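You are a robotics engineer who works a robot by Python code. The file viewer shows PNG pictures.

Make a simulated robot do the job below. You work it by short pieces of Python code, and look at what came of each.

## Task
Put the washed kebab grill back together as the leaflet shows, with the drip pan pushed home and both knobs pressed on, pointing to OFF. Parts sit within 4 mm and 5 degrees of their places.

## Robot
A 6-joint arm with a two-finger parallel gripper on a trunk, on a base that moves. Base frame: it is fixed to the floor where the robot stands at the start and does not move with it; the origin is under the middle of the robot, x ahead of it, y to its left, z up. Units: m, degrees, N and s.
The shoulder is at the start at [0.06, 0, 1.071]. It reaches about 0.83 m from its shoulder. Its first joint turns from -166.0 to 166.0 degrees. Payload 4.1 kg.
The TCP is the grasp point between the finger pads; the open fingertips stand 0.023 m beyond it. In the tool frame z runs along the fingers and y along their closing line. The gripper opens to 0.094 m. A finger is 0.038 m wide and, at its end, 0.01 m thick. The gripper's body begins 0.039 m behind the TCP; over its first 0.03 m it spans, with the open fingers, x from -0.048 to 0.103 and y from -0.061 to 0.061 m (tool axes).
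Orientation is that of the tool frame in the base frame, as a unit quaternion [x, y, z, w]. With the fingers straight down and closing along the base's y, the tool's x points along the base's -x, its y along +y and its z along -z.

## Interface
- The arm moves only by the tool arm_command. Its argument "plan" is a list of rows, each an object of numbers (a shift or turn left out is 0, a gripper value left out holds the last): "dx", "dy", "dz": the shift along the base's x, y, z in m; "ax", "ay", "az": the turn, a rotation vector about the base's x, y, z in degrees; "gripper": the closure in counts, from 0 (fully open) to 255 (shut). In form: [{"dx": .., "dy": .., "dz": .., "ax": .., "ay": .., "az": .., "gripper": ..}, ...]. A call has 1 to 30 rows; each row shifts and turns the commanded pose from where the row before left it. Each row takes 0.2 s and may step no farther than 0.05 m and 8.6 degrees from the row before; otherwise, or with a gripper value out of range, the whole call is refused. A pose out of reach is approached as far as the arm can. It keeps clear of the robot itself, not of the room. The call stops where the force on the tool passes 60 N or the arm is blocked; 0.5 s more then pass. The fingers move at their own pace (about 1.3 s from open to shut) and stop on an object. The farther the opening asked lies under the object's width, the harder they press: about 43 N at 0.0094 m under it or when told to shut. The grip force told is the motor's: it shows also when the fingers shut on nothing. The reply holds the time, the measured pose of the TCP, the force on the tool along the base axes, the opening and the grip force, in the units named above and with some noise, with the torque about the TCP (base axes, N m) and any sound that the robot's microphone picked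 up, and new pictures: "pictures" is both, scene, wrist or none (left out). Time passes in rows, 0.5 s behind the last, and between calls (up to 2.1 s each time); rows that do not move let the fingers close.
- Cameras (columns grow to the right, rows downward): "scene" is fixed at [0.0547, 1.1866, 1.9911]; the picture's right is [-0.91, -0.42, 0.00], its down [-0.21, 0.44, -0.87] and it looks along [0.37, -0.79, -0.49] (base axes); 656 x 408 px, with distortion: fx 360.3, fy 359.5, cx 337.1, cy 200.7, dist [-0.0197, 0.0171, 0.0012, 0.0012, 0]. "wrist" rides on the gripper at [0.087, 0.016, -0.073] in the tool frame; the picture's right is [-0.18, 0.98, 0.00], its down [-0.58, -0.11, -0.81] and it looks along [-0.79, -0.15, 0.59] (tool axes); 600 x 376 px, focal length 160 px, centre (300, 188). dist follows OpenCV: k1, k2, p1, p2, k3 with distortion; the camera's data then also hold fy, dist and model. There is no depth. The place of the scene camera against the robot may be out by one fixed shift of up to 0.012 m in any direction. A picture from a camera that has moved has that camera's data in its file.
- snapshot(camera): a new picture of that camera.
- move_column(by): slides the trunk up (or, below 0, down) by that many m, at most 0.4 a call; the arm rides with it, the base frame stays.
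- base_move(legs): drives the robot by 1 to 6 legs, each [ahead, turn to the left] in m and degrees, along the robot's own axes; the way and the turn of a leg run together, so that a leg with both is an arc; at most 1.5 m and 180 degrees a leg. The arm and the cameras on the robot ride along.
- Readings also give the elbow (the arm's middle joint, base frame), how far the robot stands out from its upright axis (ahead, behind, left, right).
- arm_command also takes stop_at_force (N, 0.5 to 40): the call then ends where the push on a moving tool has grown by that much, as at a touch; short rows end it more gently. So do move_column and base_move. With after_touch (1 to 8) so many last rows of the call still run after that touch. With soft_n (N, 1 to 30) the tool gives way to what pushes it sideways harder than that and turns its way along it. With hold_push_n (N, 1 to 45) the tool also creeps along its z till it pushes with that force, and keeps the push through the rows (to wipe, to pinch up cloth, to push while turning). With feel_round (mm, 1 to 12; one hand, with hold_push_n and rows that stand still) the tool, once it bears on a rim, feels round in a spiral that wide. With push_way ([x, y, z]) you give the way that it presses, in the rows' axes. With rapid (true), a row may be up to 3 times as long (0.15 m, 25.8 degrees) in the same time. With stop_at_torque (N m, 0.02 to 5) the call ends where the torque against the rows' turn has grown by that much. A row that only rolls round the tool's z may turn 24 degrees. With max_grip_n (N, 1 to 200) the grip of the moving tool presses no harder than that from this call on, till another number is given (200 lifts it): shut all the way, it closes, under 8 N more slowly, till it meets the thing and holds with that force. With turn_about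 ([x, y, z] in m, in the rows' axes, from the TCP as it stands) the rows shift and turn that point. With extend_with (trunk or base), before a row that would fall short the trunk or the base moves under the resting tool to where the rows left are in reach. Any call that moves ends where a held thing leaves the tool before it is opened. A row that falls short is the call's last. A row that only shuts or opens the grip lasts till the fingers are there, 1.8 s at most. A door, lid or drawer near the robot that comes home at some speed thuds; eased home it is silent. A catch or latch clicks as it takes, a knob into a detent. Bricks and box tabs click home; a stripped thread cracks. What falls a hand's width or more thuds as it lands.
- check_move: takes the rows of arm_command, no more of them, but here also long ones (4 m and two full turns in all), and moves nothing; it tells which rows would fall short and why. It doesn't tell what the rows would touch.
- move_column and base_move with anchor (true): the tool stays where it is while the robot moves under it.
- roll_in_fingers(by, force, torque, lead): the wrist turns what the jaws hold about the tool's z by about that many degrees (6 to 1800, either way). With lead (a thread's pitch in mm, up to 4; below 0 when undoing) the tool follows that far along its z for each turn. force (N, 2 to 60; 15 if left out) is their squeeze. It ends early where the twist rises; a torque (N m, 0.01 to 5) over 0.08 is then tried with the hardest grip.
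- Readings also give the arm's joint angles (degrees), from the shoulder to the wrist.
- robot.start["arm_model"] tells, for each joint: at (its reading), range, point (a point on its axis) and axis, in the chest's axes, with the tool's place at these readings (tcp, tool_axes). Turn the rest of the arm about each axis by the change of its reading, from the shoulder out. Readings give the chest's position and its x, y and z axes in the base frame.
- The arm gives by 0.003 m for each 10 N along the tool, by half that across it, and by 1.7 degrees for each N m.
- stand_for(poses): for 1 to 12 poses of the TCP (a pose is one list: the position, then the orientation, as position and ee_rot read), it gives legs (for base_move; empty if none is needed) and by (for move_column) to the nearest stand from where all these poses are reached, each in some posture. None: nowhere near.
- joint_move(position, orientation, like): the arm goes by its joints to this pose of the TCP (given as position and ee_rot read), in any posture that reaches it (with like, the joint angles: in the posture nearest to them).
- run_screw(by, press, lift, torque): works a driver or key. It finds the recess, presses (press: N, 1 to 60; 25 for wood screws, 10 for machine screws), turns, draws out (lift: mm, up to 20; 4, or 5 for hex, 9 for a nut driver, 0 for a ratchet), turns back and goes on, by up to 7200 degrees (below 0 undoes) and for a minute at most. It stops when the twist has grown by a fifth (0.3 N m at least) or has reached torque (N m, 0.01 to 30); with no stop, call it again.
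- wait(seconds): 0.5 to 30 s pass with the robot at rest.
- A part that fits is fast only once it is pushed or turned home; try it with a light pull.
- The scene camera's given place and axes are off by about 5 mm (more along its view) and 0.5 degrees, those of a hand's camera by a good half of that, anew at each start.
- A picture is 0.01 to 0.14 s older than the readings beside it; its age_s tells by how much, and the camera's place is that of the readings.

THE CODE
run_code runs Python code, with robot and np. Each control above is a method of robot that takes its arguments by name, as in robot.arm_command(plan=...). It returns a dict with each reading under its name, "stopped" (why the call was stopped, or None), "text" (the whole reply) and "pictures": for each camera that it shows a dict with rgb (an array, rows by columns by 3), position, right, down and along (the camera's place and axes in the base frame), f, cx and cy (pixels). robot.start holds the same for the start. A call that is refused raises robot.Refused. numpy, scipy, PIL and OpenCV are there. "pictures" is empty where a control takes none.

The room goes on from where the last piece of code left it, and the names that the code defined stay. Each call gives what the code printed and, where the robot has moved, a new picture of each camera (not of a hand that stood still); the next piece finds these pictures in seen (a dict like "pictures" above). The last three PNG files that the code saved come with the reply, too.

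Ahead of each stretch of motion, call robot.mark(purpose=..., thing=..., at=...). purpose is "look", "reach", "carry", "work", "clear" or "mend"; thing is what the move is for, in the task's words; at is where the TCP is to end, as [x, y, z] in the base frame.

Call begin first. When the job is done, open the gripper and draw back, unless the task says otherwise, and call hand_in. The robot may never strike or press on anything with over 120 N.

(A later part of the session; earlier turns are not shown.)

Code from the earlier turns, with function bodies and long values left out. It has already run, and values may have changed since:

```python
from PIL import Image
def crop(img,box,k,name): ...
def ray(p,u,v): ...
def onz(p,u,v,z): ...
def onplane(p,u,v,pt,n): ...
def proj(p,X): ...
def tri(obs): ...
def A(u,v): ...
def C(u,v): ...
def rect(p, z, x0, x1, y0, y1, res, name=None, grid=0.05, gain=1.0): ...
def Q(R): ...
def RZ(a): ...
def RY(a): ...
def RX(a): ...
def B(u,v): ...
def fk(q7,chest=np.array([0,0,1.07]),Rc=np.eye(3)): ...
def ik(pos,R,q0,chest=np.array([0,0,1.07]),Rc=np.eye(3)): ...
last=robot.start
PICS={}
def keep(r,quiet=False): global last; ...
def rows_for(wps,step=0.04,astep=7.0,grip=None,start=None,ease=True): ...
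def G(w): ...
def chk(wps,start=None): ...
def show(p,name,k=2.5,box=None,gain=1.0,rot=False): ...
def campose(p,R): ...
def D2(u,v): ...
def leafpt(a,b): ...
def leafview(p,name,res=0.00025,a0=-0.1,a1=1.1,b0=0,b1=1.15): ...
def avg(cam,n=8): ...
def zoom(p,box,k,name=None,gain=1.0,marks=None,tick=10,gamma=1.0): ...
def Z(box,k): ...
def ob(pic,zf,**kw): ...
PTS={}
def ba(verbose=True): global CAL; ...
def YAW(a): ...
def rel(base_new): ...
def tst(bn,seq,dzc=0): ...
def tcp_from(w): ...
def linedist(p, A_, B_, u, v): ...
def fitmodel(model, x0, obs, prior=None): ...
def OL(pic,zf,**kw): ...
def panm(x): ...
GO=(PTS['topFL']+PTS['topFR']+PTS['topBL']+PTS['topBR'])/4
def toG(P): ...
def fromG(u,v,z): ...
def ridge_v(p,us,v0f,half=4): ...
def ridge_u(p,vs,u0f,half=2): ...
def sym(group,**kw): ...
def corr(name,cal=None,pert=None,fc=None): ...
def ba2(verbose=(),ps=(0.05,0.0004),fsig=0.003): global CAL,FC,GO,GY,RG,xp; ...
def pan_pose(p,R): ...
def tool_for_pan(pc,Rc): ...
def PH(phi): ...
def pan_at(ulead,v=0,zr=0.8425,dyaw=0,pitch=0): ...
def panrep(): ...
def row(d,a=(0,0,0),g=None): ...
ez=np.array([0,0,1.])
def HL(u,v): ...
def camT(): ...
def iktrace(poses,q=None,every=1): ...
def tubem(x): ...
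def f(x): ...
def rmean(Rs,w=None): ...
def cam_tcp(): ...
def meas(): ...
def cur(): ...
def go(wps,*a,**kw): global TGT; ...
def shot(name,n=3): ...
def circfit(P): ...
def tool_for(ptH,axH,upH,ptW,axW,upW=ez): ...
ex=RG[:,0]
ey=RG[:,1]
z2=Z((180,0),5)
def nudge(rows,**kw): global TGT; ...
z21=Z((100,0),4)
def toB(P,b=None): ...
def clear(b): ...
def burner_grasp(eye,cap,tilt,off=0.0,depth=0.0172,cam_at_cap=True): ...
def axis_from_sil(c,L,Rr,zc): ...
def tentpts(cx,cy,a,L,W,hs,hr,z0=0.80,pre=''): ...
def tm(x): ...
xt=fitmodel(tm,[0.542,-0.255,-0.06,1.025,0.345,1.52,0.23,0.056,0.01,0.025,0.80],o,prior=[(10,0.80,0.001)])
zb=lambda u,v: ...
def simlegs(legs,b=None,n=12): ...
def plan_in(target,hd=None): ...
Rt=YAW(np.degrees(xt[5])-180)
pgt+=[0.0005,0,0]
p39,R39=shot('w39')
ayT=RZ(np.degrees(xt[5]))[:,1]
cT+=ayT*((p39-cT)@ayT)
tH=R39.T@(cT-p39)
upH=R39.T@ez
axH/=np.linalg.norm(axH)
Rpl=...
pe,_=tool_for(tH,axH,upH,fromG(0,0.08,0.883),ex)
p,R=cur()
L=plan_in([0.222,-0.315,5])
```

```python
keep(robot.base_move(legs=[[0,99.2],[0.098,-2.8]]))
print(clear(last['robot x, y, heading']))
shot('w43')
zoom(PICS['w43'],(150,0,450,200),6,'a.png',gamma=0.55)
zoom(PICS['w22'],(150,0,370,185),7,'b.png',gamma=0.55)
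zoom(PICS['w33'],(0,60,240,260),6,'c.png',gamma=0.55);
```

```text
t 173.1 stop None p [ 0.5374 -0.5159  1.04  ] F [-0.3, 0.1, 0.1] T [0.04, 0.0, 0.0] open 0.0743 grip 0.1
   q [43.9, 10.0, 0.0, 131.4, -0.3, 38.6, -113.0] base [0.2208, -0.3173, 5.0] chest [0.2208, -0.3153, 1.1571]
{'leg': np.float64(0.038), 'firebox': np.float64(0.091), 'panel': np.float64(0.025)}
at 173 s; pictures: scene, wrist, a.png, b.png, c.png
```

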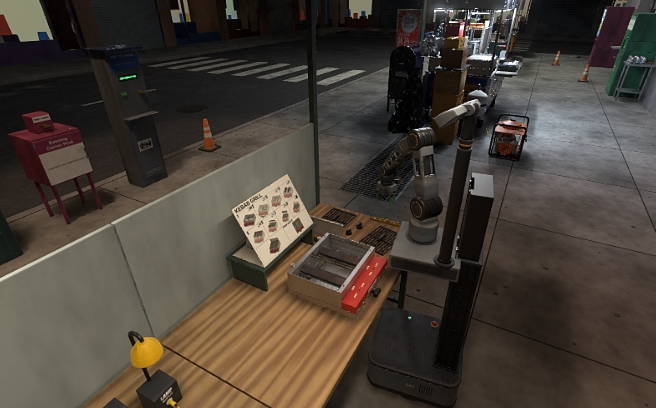

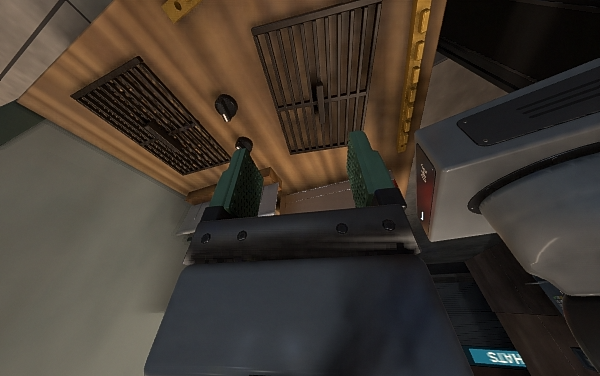

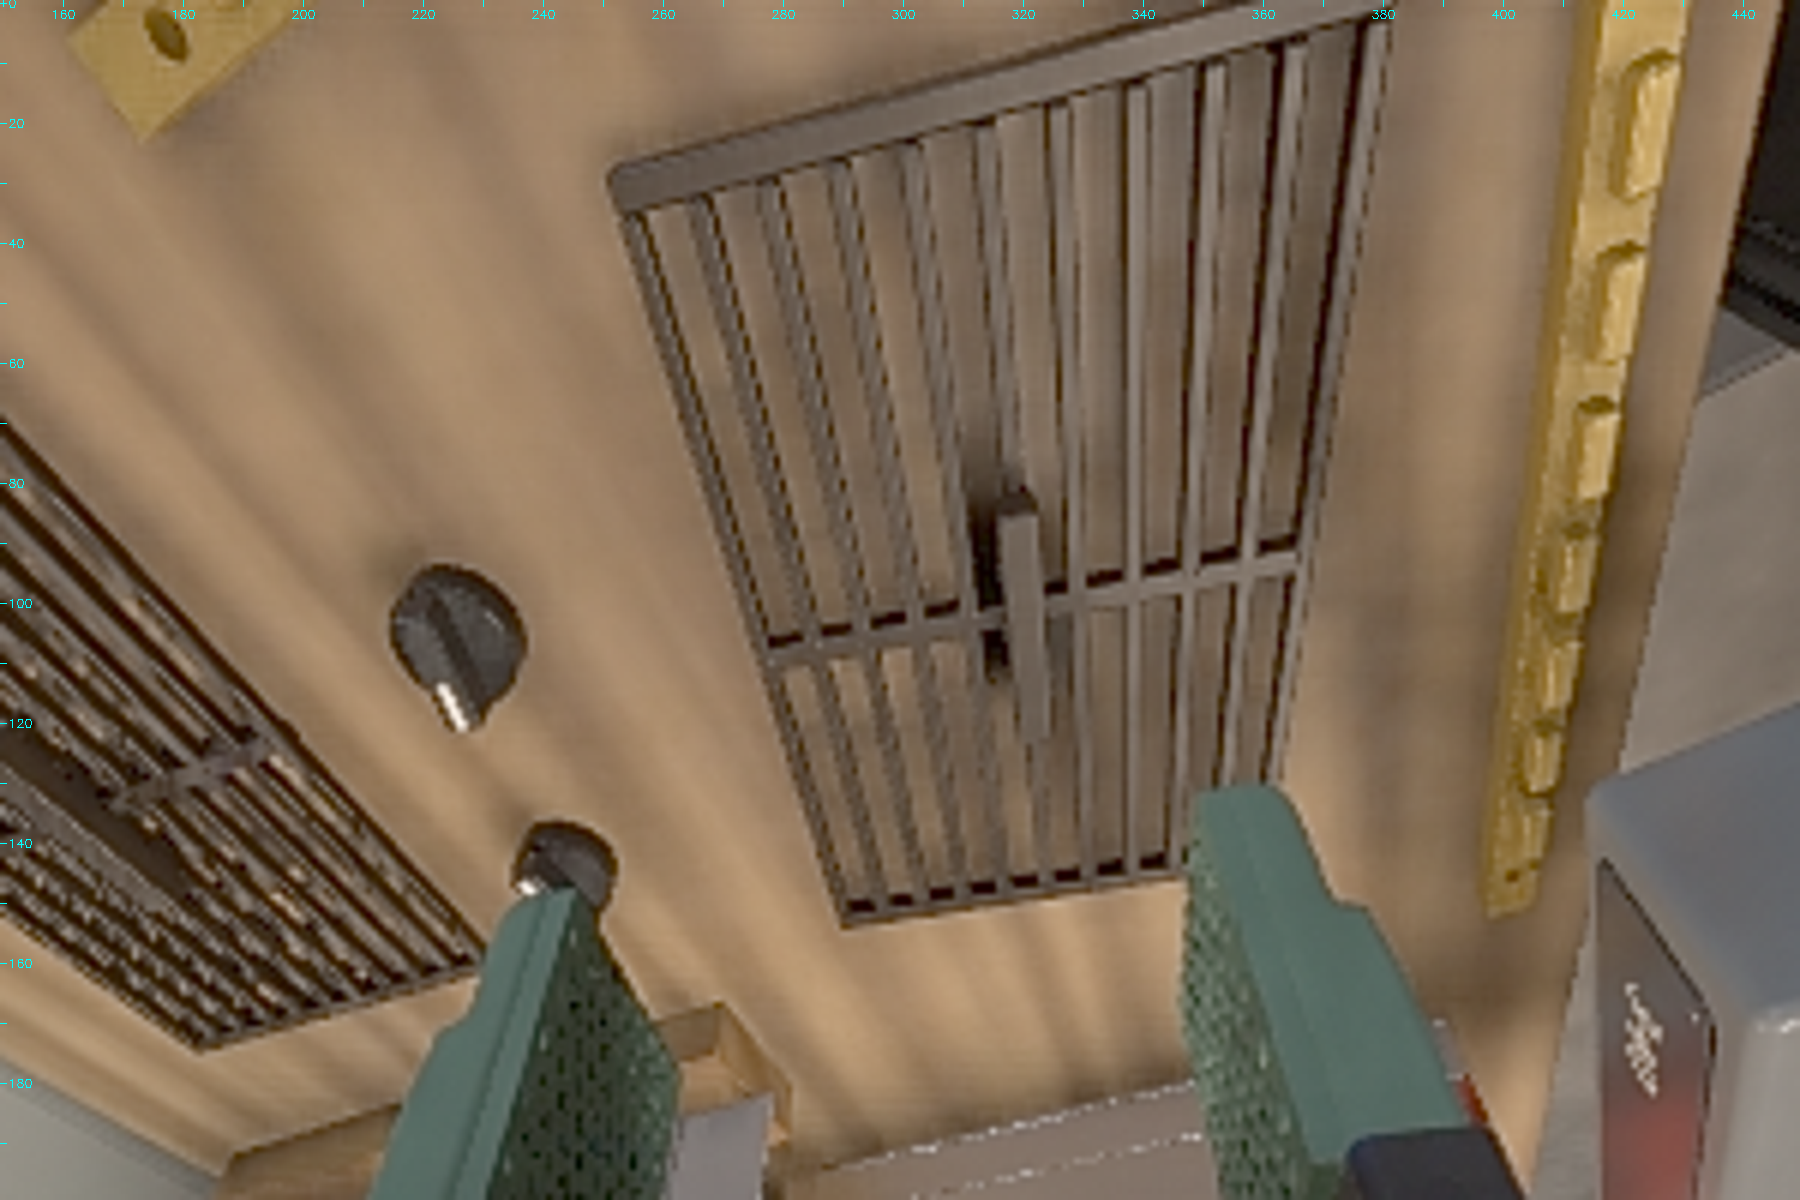

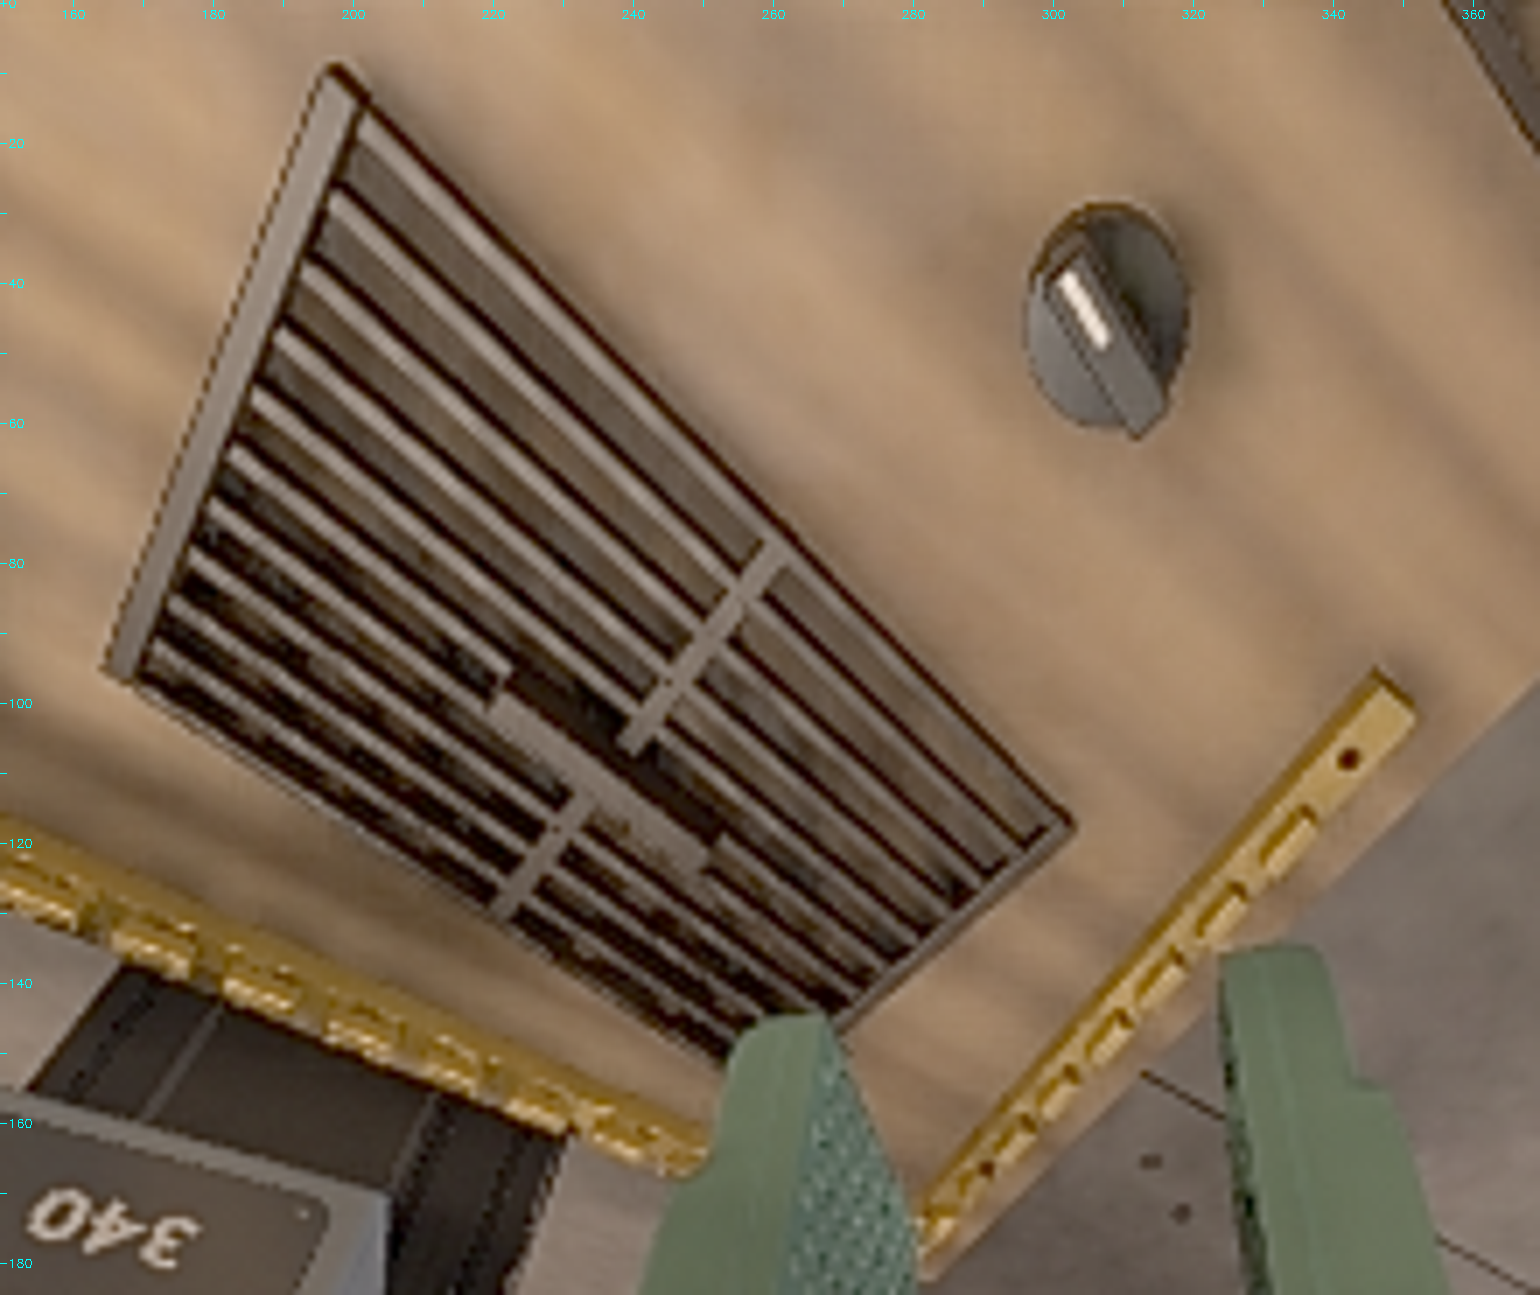

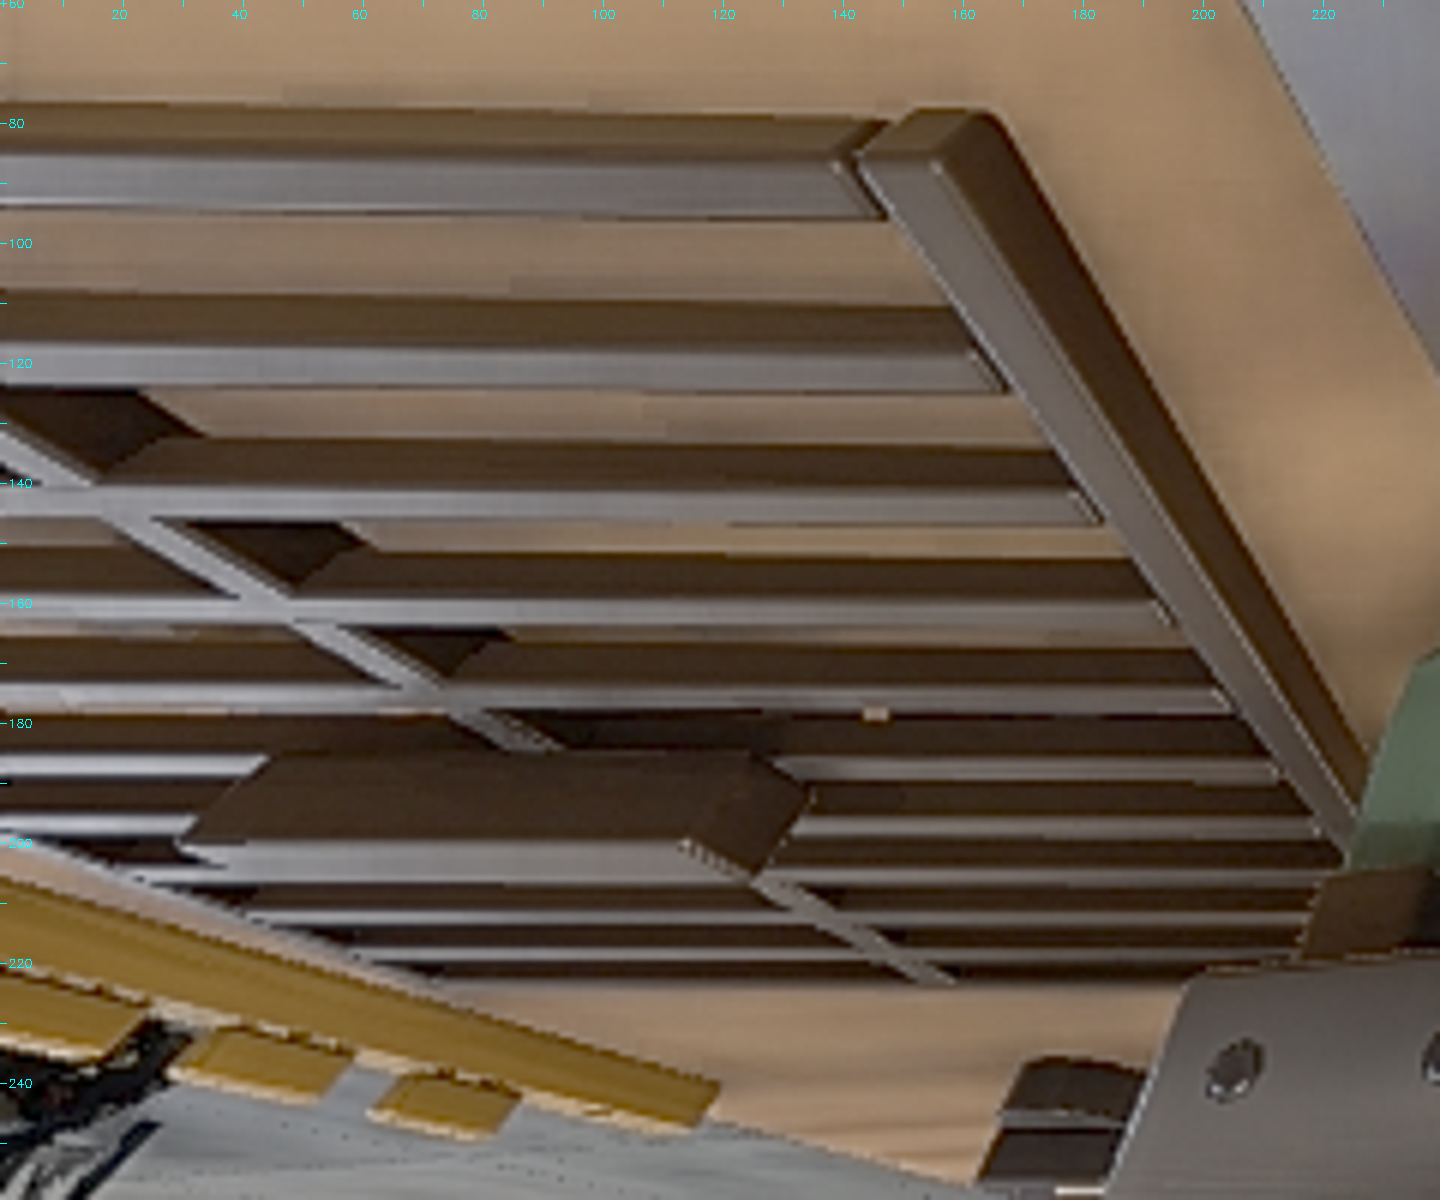

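```python
def gratepts(cx,cy,a,L,W,t,Lh,Wh,hh,z0=0.7997,pre=''):
    R=RZ(np.degrees(a)); P=lambda u,v,z:np.array([cx,cy,z0+z])+R@[u,v,0]; m={}
    for e,su in (('n',-1),('f',1)):
        m[pre+e]=(P(su*L/2,-1,t),P(su*L/2,1,t))
        for s,sv in (('L',1),('R',-1)):
            m[pre+e+s]=P(su*L/2,sv*W/2,t); m[pre+e+s+'b']=P(su*L/2,sv*W/2,0); m[pre+'h'+e+s]=P(su*Lh/2,sv*Wh/2,hh)
    for s,sv in (('L',1),('R',-1)): m[pre+s]=(P(-1,sv*W/2,t),P(1,sv*W/2,t)); m[pre+s+'b']=(P(-1,sv*W/2,0),P(1,sv*W/2,0))
    return m
o=OL('w43',Z((150,0),6),nR=[(606,178)],fR=[(845,931)],L=[(1387,60),(1292,740)],R=[(700,490)],f=[(1150,885)],n=[(900,90)],hnR=[(997,518)],hnL=[(1036,512)],hfL=[(1050,742)],hfR=[(1015,745)])
o+=OL('w22',Z((150,0),7),fR=[(330,70)],nR=[(1078,826)],L=[(400,856),(700,1060)],n=[(900,985)],f=[(215,385)],hfL=[(486,714)],hnL=[(702,874)])
o+=OL('w33',Z((0,60),6),fL=[(940,158)],fLb=[(998,111)],Lb=[(400,107)],f=[(1250,638)],hnL=[(178,846)],hfL=[(690,843)],hfR=[(757,880)],R=[(800,983)])
xg=fitmodel(lambda x:gratepts(*x),[0.525,-0.45,1.31,0.23,0.17,0.008,0.07,0.008,0.025],o); print(np.degrees(xg[2]))
z42=Z((150,0),4); c=corr('w42')
for z in (0.922,0.926,0.93):
    print(z,'centre bar w42',[toG(onz(c,*z42(*q),z))[1].round(4) for q in [(390,3),(575,3),(85,313),(160,368)]],'w2',[toG(onz(corr('w2'),*z2(*q),z))[1].round(4) for q in [(666,20),(757,20)]], 'w30',[toG(onz(corr('w30'),*Z((250,0),4)(*q),z))[1].round(4) for q in [(1236,20)]],'w21',[toG(onz(corr('w21'),*z21(*q),z))[1].round(4) for q in [(1122,30),(1213,30)]])
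print('side ledge',[toG(onplane(c,*z42(*q),fromG(0,0.1776,0),ey)).round(4) for q in [(1092,483),(900,553)]], 'rib top',[toG(onplane(corr('w30'),*Z((250,0),4)(*q),GO,ey)).round(4) for q in [(838,636),(1100,315)]])
```

```text
x [ 0.5253 -0.4513  1.3076  0.2286  0.1703  0.0087  0.0683  0.0104  0.0264] 
sd [0.0002 0.0002 0.0026 0.0006 0.0007 0.0004 0.0004 0.0004 0.0002] 
res [-0.4 -0.4 -0.6 -0.5 -0.8 -1.2  0.5  0.6 -0.6  0.2  0.2  0.1 -0.2  0.4 -0.3  0.9  0.1 -0.4 -1.8  0.1  0.3  0.1 -0.9 -0.3 -1.1  0.2 -0.9 -0.4 -0.7
  0.2  0.  -0.9  0.6  0.8  0.3 -0.2 -0.8  0.2  0.2 -0.2  0.2 -0.6]
74.91893085507935
0.922 centre bar w42 [np.float64(-0.0079), np.float64(0.0094), np.float64(-0.0071), np.float64(0.0103)] w2 [np.float64(-0.0088), np.float64(0.0091)] w30 [np.float64(-0.0129)] w21 [np.float64(0.0133), np.float64(-0.0043)]
0.926 centre bar w42 [np.float64(-0.0078), np.float64(0.0092), np.float64(-0.007), np.float64(0.01)] w2 [np.float64(-0.0092), np.float64(0.0084)] w30 [np.float64(-0.0171)] w21 [np.float64(0.0147), np.float64(-0.0025)]
0.93 centre bar w42 [np.float64(-0.0076), np.float64(0.009), np.float64(-0.0069), np.float64(0.0098)] w2 [np.float64(-0.0095), np.float64(0.0078)] w30 [np.float64(-0.0213)] w21 [np.float64(0.0161), np.float64(-0.0008)]
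side ledge [array([-0.1157,  0.1776,  0.9205]), array([-0.0573,  0.1776,  0.9184])] rib top [array([ 0.116 , -0.    ,  0.9284]), array([0.0225, 0.    , 0.9266])]
at 173 s; pictures: none, as the robot has not moved
```

```python
def grate_pick(xg,via):
    Rg=YAW(np.degrees(xg[2])); pg=np.array([xg[0],xg[1],0.8332])
    go([(v,Rg) if len(v)==3 else v for v in via]+[(pg+[0,0,0.06],Rg),(pg+[0,0,0.012],Rg)],0.035,grip=G(0.032))
    return pg,Rg
pg,Rg=grate_pick(xg,[])
go([(pg,Rg)],0.006,stop_at_force=4)
nudge([row([0,0,0],g=255)])
p44,R44=shot('w44'); print(p44)
m=gratepts(*xg)
mk=[m['nL']*t+m['fL']*(1-t) for t in np.linspace(0,1,12)]+[m['nR']*t+m['fR']*(1-t) for t in np.linspace(0,1,12)]+[m[k] for k in ('hnL','hnR','hfL','hfR')]
zoom(PICS['w44'],(50,0,550,230),4,'a.png',gamma=0.6,marks=proj(corr('w44'),mk));
```

```text
t 175.1 stop None p [ 0.5277 -0.4515  0.8432] F [-0.4, -0.3, 0.2] T [0.03, -0.04, 0.01] open 0.0319 grip 0.1
   q [34.9, 44.0, 0.0, 135.5, 2.2, 0.4, -107.0] base [0.2206, -0.3173, 5.0] chest [0.2208, -0.3152, 1.1571]
   >> joints allow a turn about the tool's z of: [360.0, -170.0]
t 176.4 stop stopped in row 2: the force on the tool changed by as much as was asked; the commanded pose now lies on the row's line, as far along as the tool got p [ 0.5242 -0.4508  0.8343] F [0.2, -0.1, 0.9] T [-0.01, -0.02, -0.01] open 0.0319 grip 0.0
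   q [35.2, 45.9, 0.0, 134.9, 0.2, -0.9, -105.3] base [0.2206, -0.3173, 5.1] chest [0.2209, -0.3153, 1.1571]
   >> joints allow a turn about the tool's z of: [360.0, -170.0] | stopped in row 2: the force on the tool changed by as much as was asked; the commanded pose now lies on the row's line, as far along as the tool got
t 177.3 stop None p [ 0.5241 -0.4508  0.8343] F [0.2, 0.1, 0.7] T [0.09, -0.01, 0.0] open 0.0119 grip 43.4
   q [35.2, 45.9, 0.0, 134.9, 0.7, -0.9, -105.6] base [0.2206, -0.3173, 5.1] chest [0.2209, -0.3153, 1.1571]
   >> mean force: [0.38, 0.0, 0.24] | joints allow a turn about the tool's z of: [360.0, -170.0]
[ 0.525  -0.4509  0.8338]
at 177 s; pictures: scene, wrist, a.png
```

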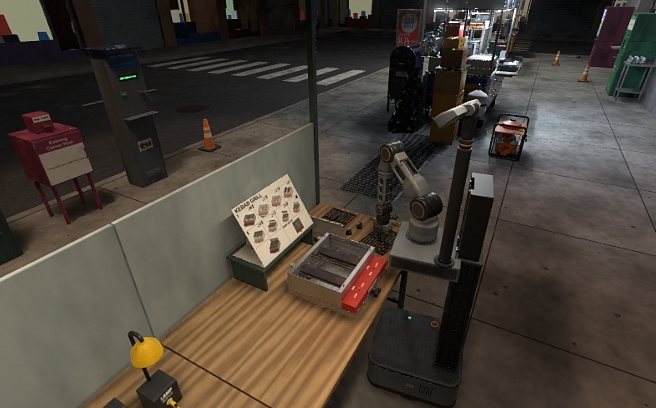

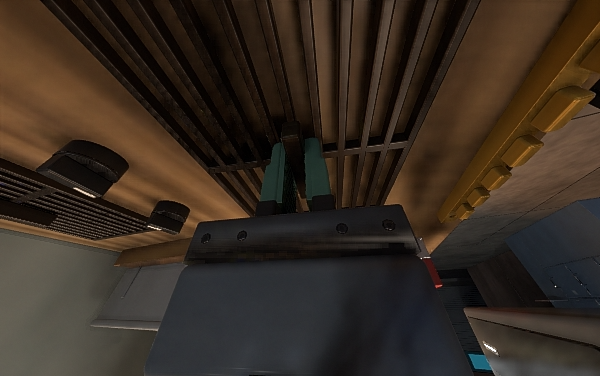

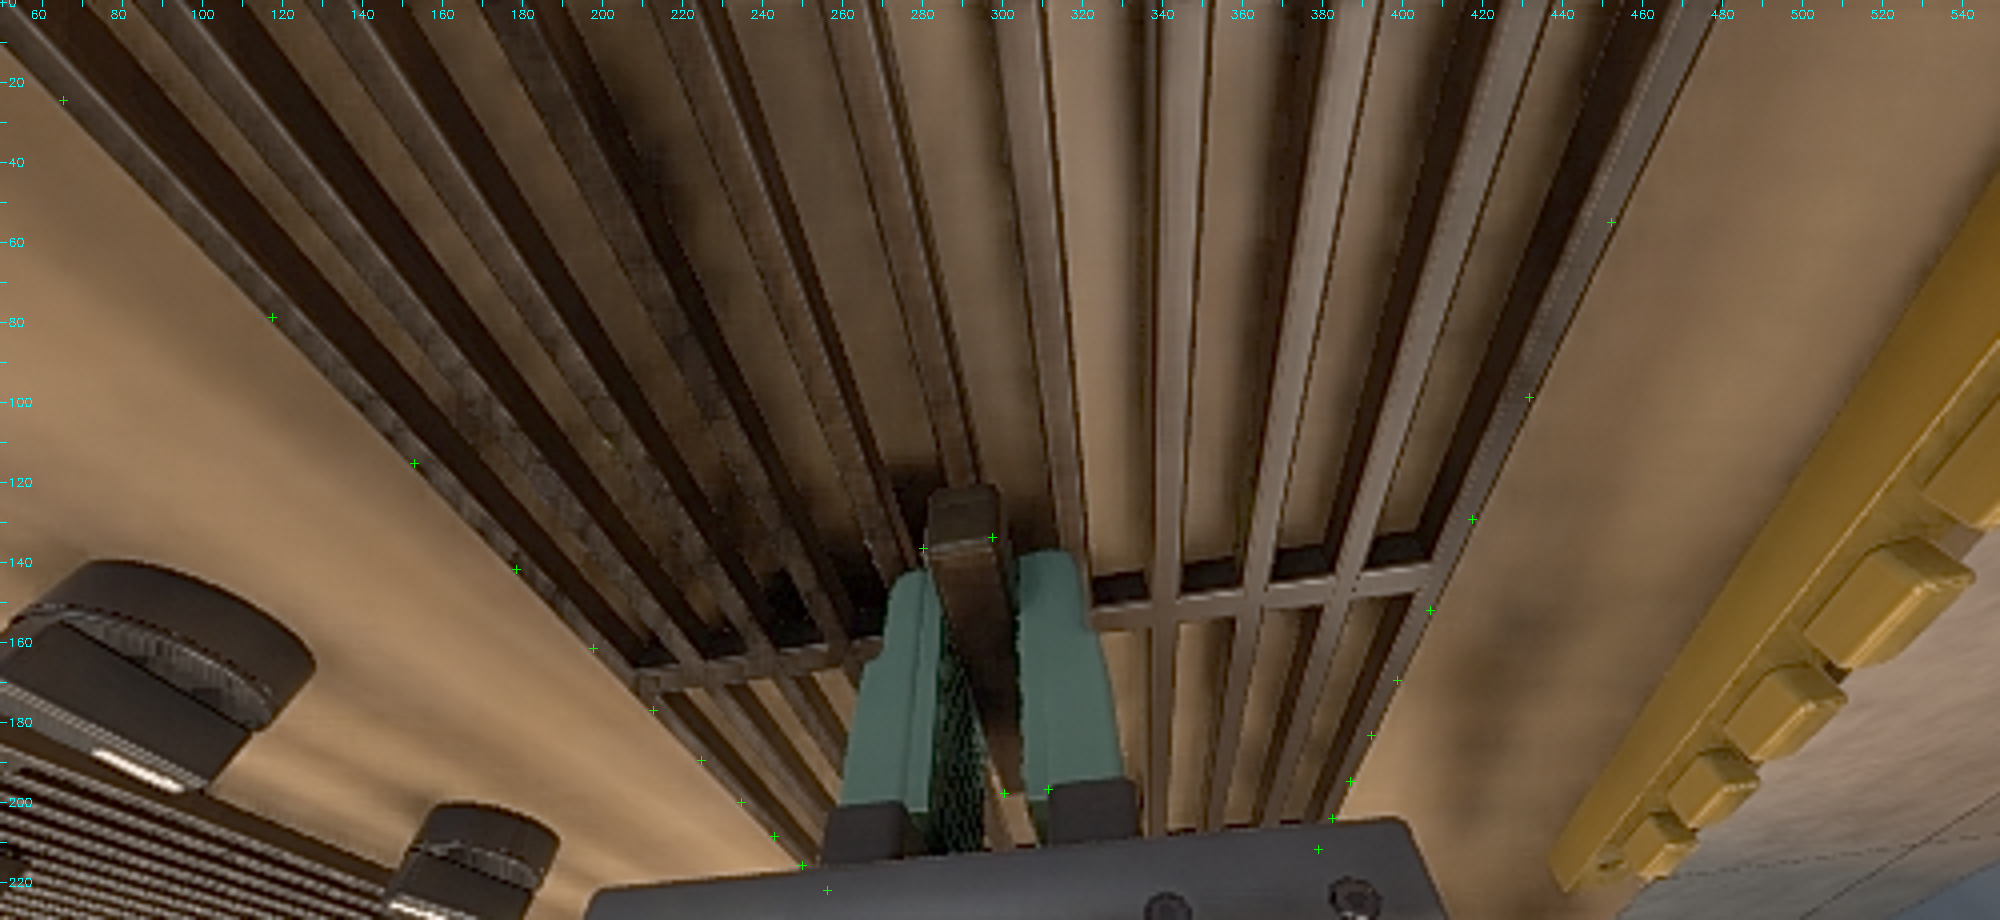

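```python
def grate_carry(xg,p0,R0,v,via):
    global gH,upH,axH,Rpl
    ay=RZ(np.degrees(xg[2]))[:,1]
    cG=np.array([xg[0],xg[1],0.7997]); cG+=ay*((p0-cG)@ay)
    gH=R0.T@(cG-p0); upH=R0.T@ez; axH=np.array([-1.,0,0]); axH-=upH*(axH@upH); axH/=np.linalg.norm(axH); print(gH,upH)
    robot.mark(purpose="carry",thing="cooking grate",at=fromG(0,v,0.954).tolist())
    pp,Rpl=tool_for(gH,axH,upH,fromG(0,v,0.952),ex)
    go(via+[(pp+[-0.003,-0.012,0.018],Rpl),(pp,Rpl)],0.04)
grate_carry(xg,p44,R44,0.089,[(p44+[0.015,0,0.06],R44),([0.575,-0.43,0.985],RZ(-6)@R44),([0.615,-0.25,1.012],RZ(-42)@R44)])
p,R=shot('w45'); print(toG(p+R@gH),toG(p+R@(gH+0.115*axH)))
mk=[fromG(u,0.1776,0.935) for u in (-0.06,-0.03,0,0.05,0.1)]+[fromG(0.118,v,0.935) for v in (-0.17,-0.14,-0.1)]+[fromG(u,0,0.928) for u in (-0.06,-0.03,0,0.05,0.1)]+[PTS['pegBR']]
zoom(PICS['w45'],(30,0,530,240),4,'a.png',gamma=0.6,marks=proj(corr('w45'),mk));
```

```text
[0.0002 0.0001 0.0341] [ 0.0012 -0.0024 -1.    ]
t 181.6 stop None p [0.6344 0.0602 0.9867] F [-0.2, -0.5, -10.6] T [0.01, 0.02, -0.03] open 0.0117 grip 43.1
   q [-41.2, 42.6, 0.0, 89.6, 0.1, 48.1, 49.5] base [0.2206, -0.3173, 5.1] chest [0.2225, -0.3151, 1.1562]
   >> joints allow a turn about the tool's z of: [120.0, -220.0]
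[0.0002 0.0888 0.9519] [0.1152 0.0888 0.9517]
at 182 s; pictures: scene, wrist, a.png
```

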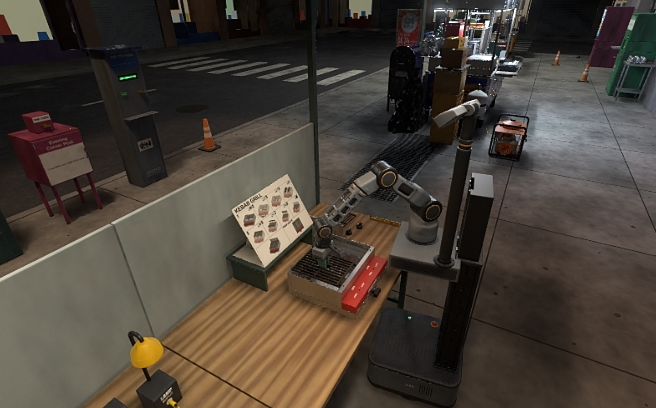

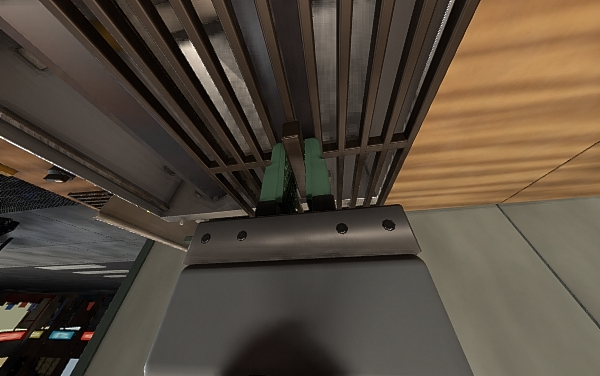

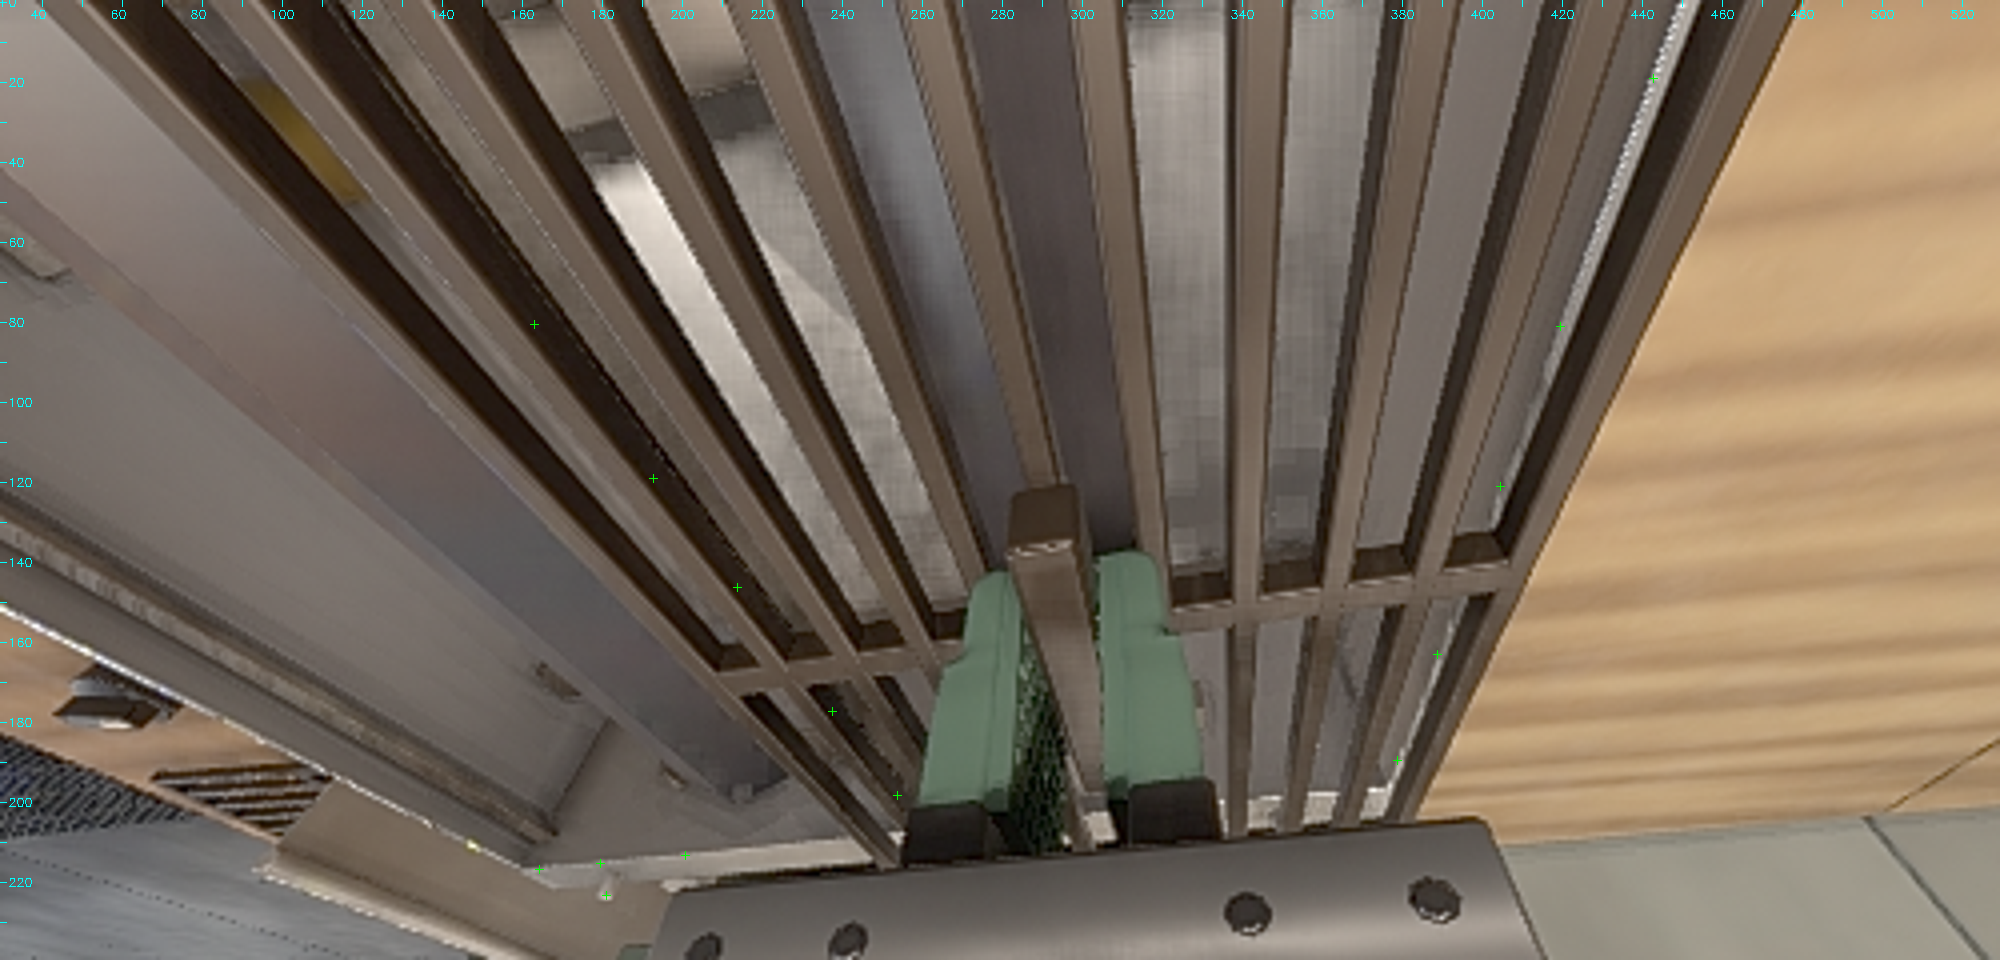

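```python
pe,_=tool_for(gH,axH,upH,fromG(0,0.089,0.912),ex)
go([(pe,Rpl)],0.007,stop_at_force=7)
p,R=shot('w46'); print(toG(p+R@gH),toG(p+R@(gH+0.115*axH)))
```

```text
t 183.4 stop stopped in row 6: the force on the tool changed by as much as was asked; the commanded pose now lies on the row's line, as far along as the tool got p [0.6345 0.0618 0.9648] F [-1.6, -0.7, -10.9] T [-0.02, 0.07, 0.03] open 0.0117 grip 43.1
   q [-41.4, 44.6, 0.0, 90.0, -0.6, 45.1, 50.4] base [0.2206, -0.3173, 5.1] chest [0.2224, -0.3151, 1.1561]
   >> joints allow a turn about the tool's z of: [120.0, -220.0] | stopped in row 6: the force on the tool changed by as much as was asked; the commanded pose now lies on the row's line, as far along as the tool got
[0.001  0.0896 0.9308] [0.1159 0.0896 0.932 ]
at 183 s; pictures: scene, wrist
```

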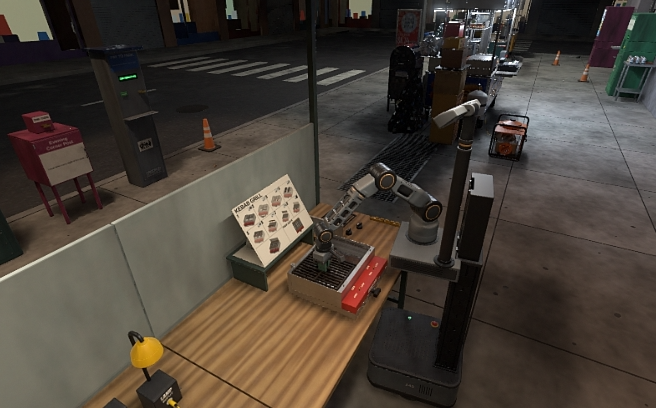

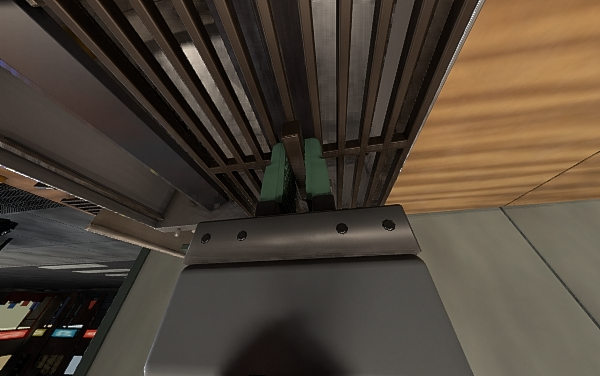

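```python
c=corr('w46')
mk=[fromG(u,0.1776,0.935) for u in (-0.06,-0.03,0,0.05,0.1)]+[fromG(0.118,v,0.935) for v in (-0.17,-0.14,-0.1)]+[fromG(u,0,0.928) for u in (-0.06,-0.03,0,0.05,0.1)]+[PTS['pegBR']]
zoom(PICS['w46'],(30,0,530,240),4,'a.png',gamma=0.6,marks=proj(c,mk))
S3=avg('scene',8); PICS['S3']=S3
zoom(S3,(280,225,395,320),12,'b.png',gamma=0.6)
d=np.abs(PICS['w46']['rgb']-PICS['w45']['rgb']).mean(2); 
Image.fromarray(np.clip(np.dstack([PICS['w45']['rgb'].mean(2),PICS['w46']['rgb'].mean(2),PICS['w46']['rgb'].mean(2)])*2.2,0,255).astype(np.uint8)).crop((150,60,470,230)).resize((1600,850),Image.BICUBIC).save('c.png')
```

```text
at 183 s; pictures: a.png, b.png, c.png
```

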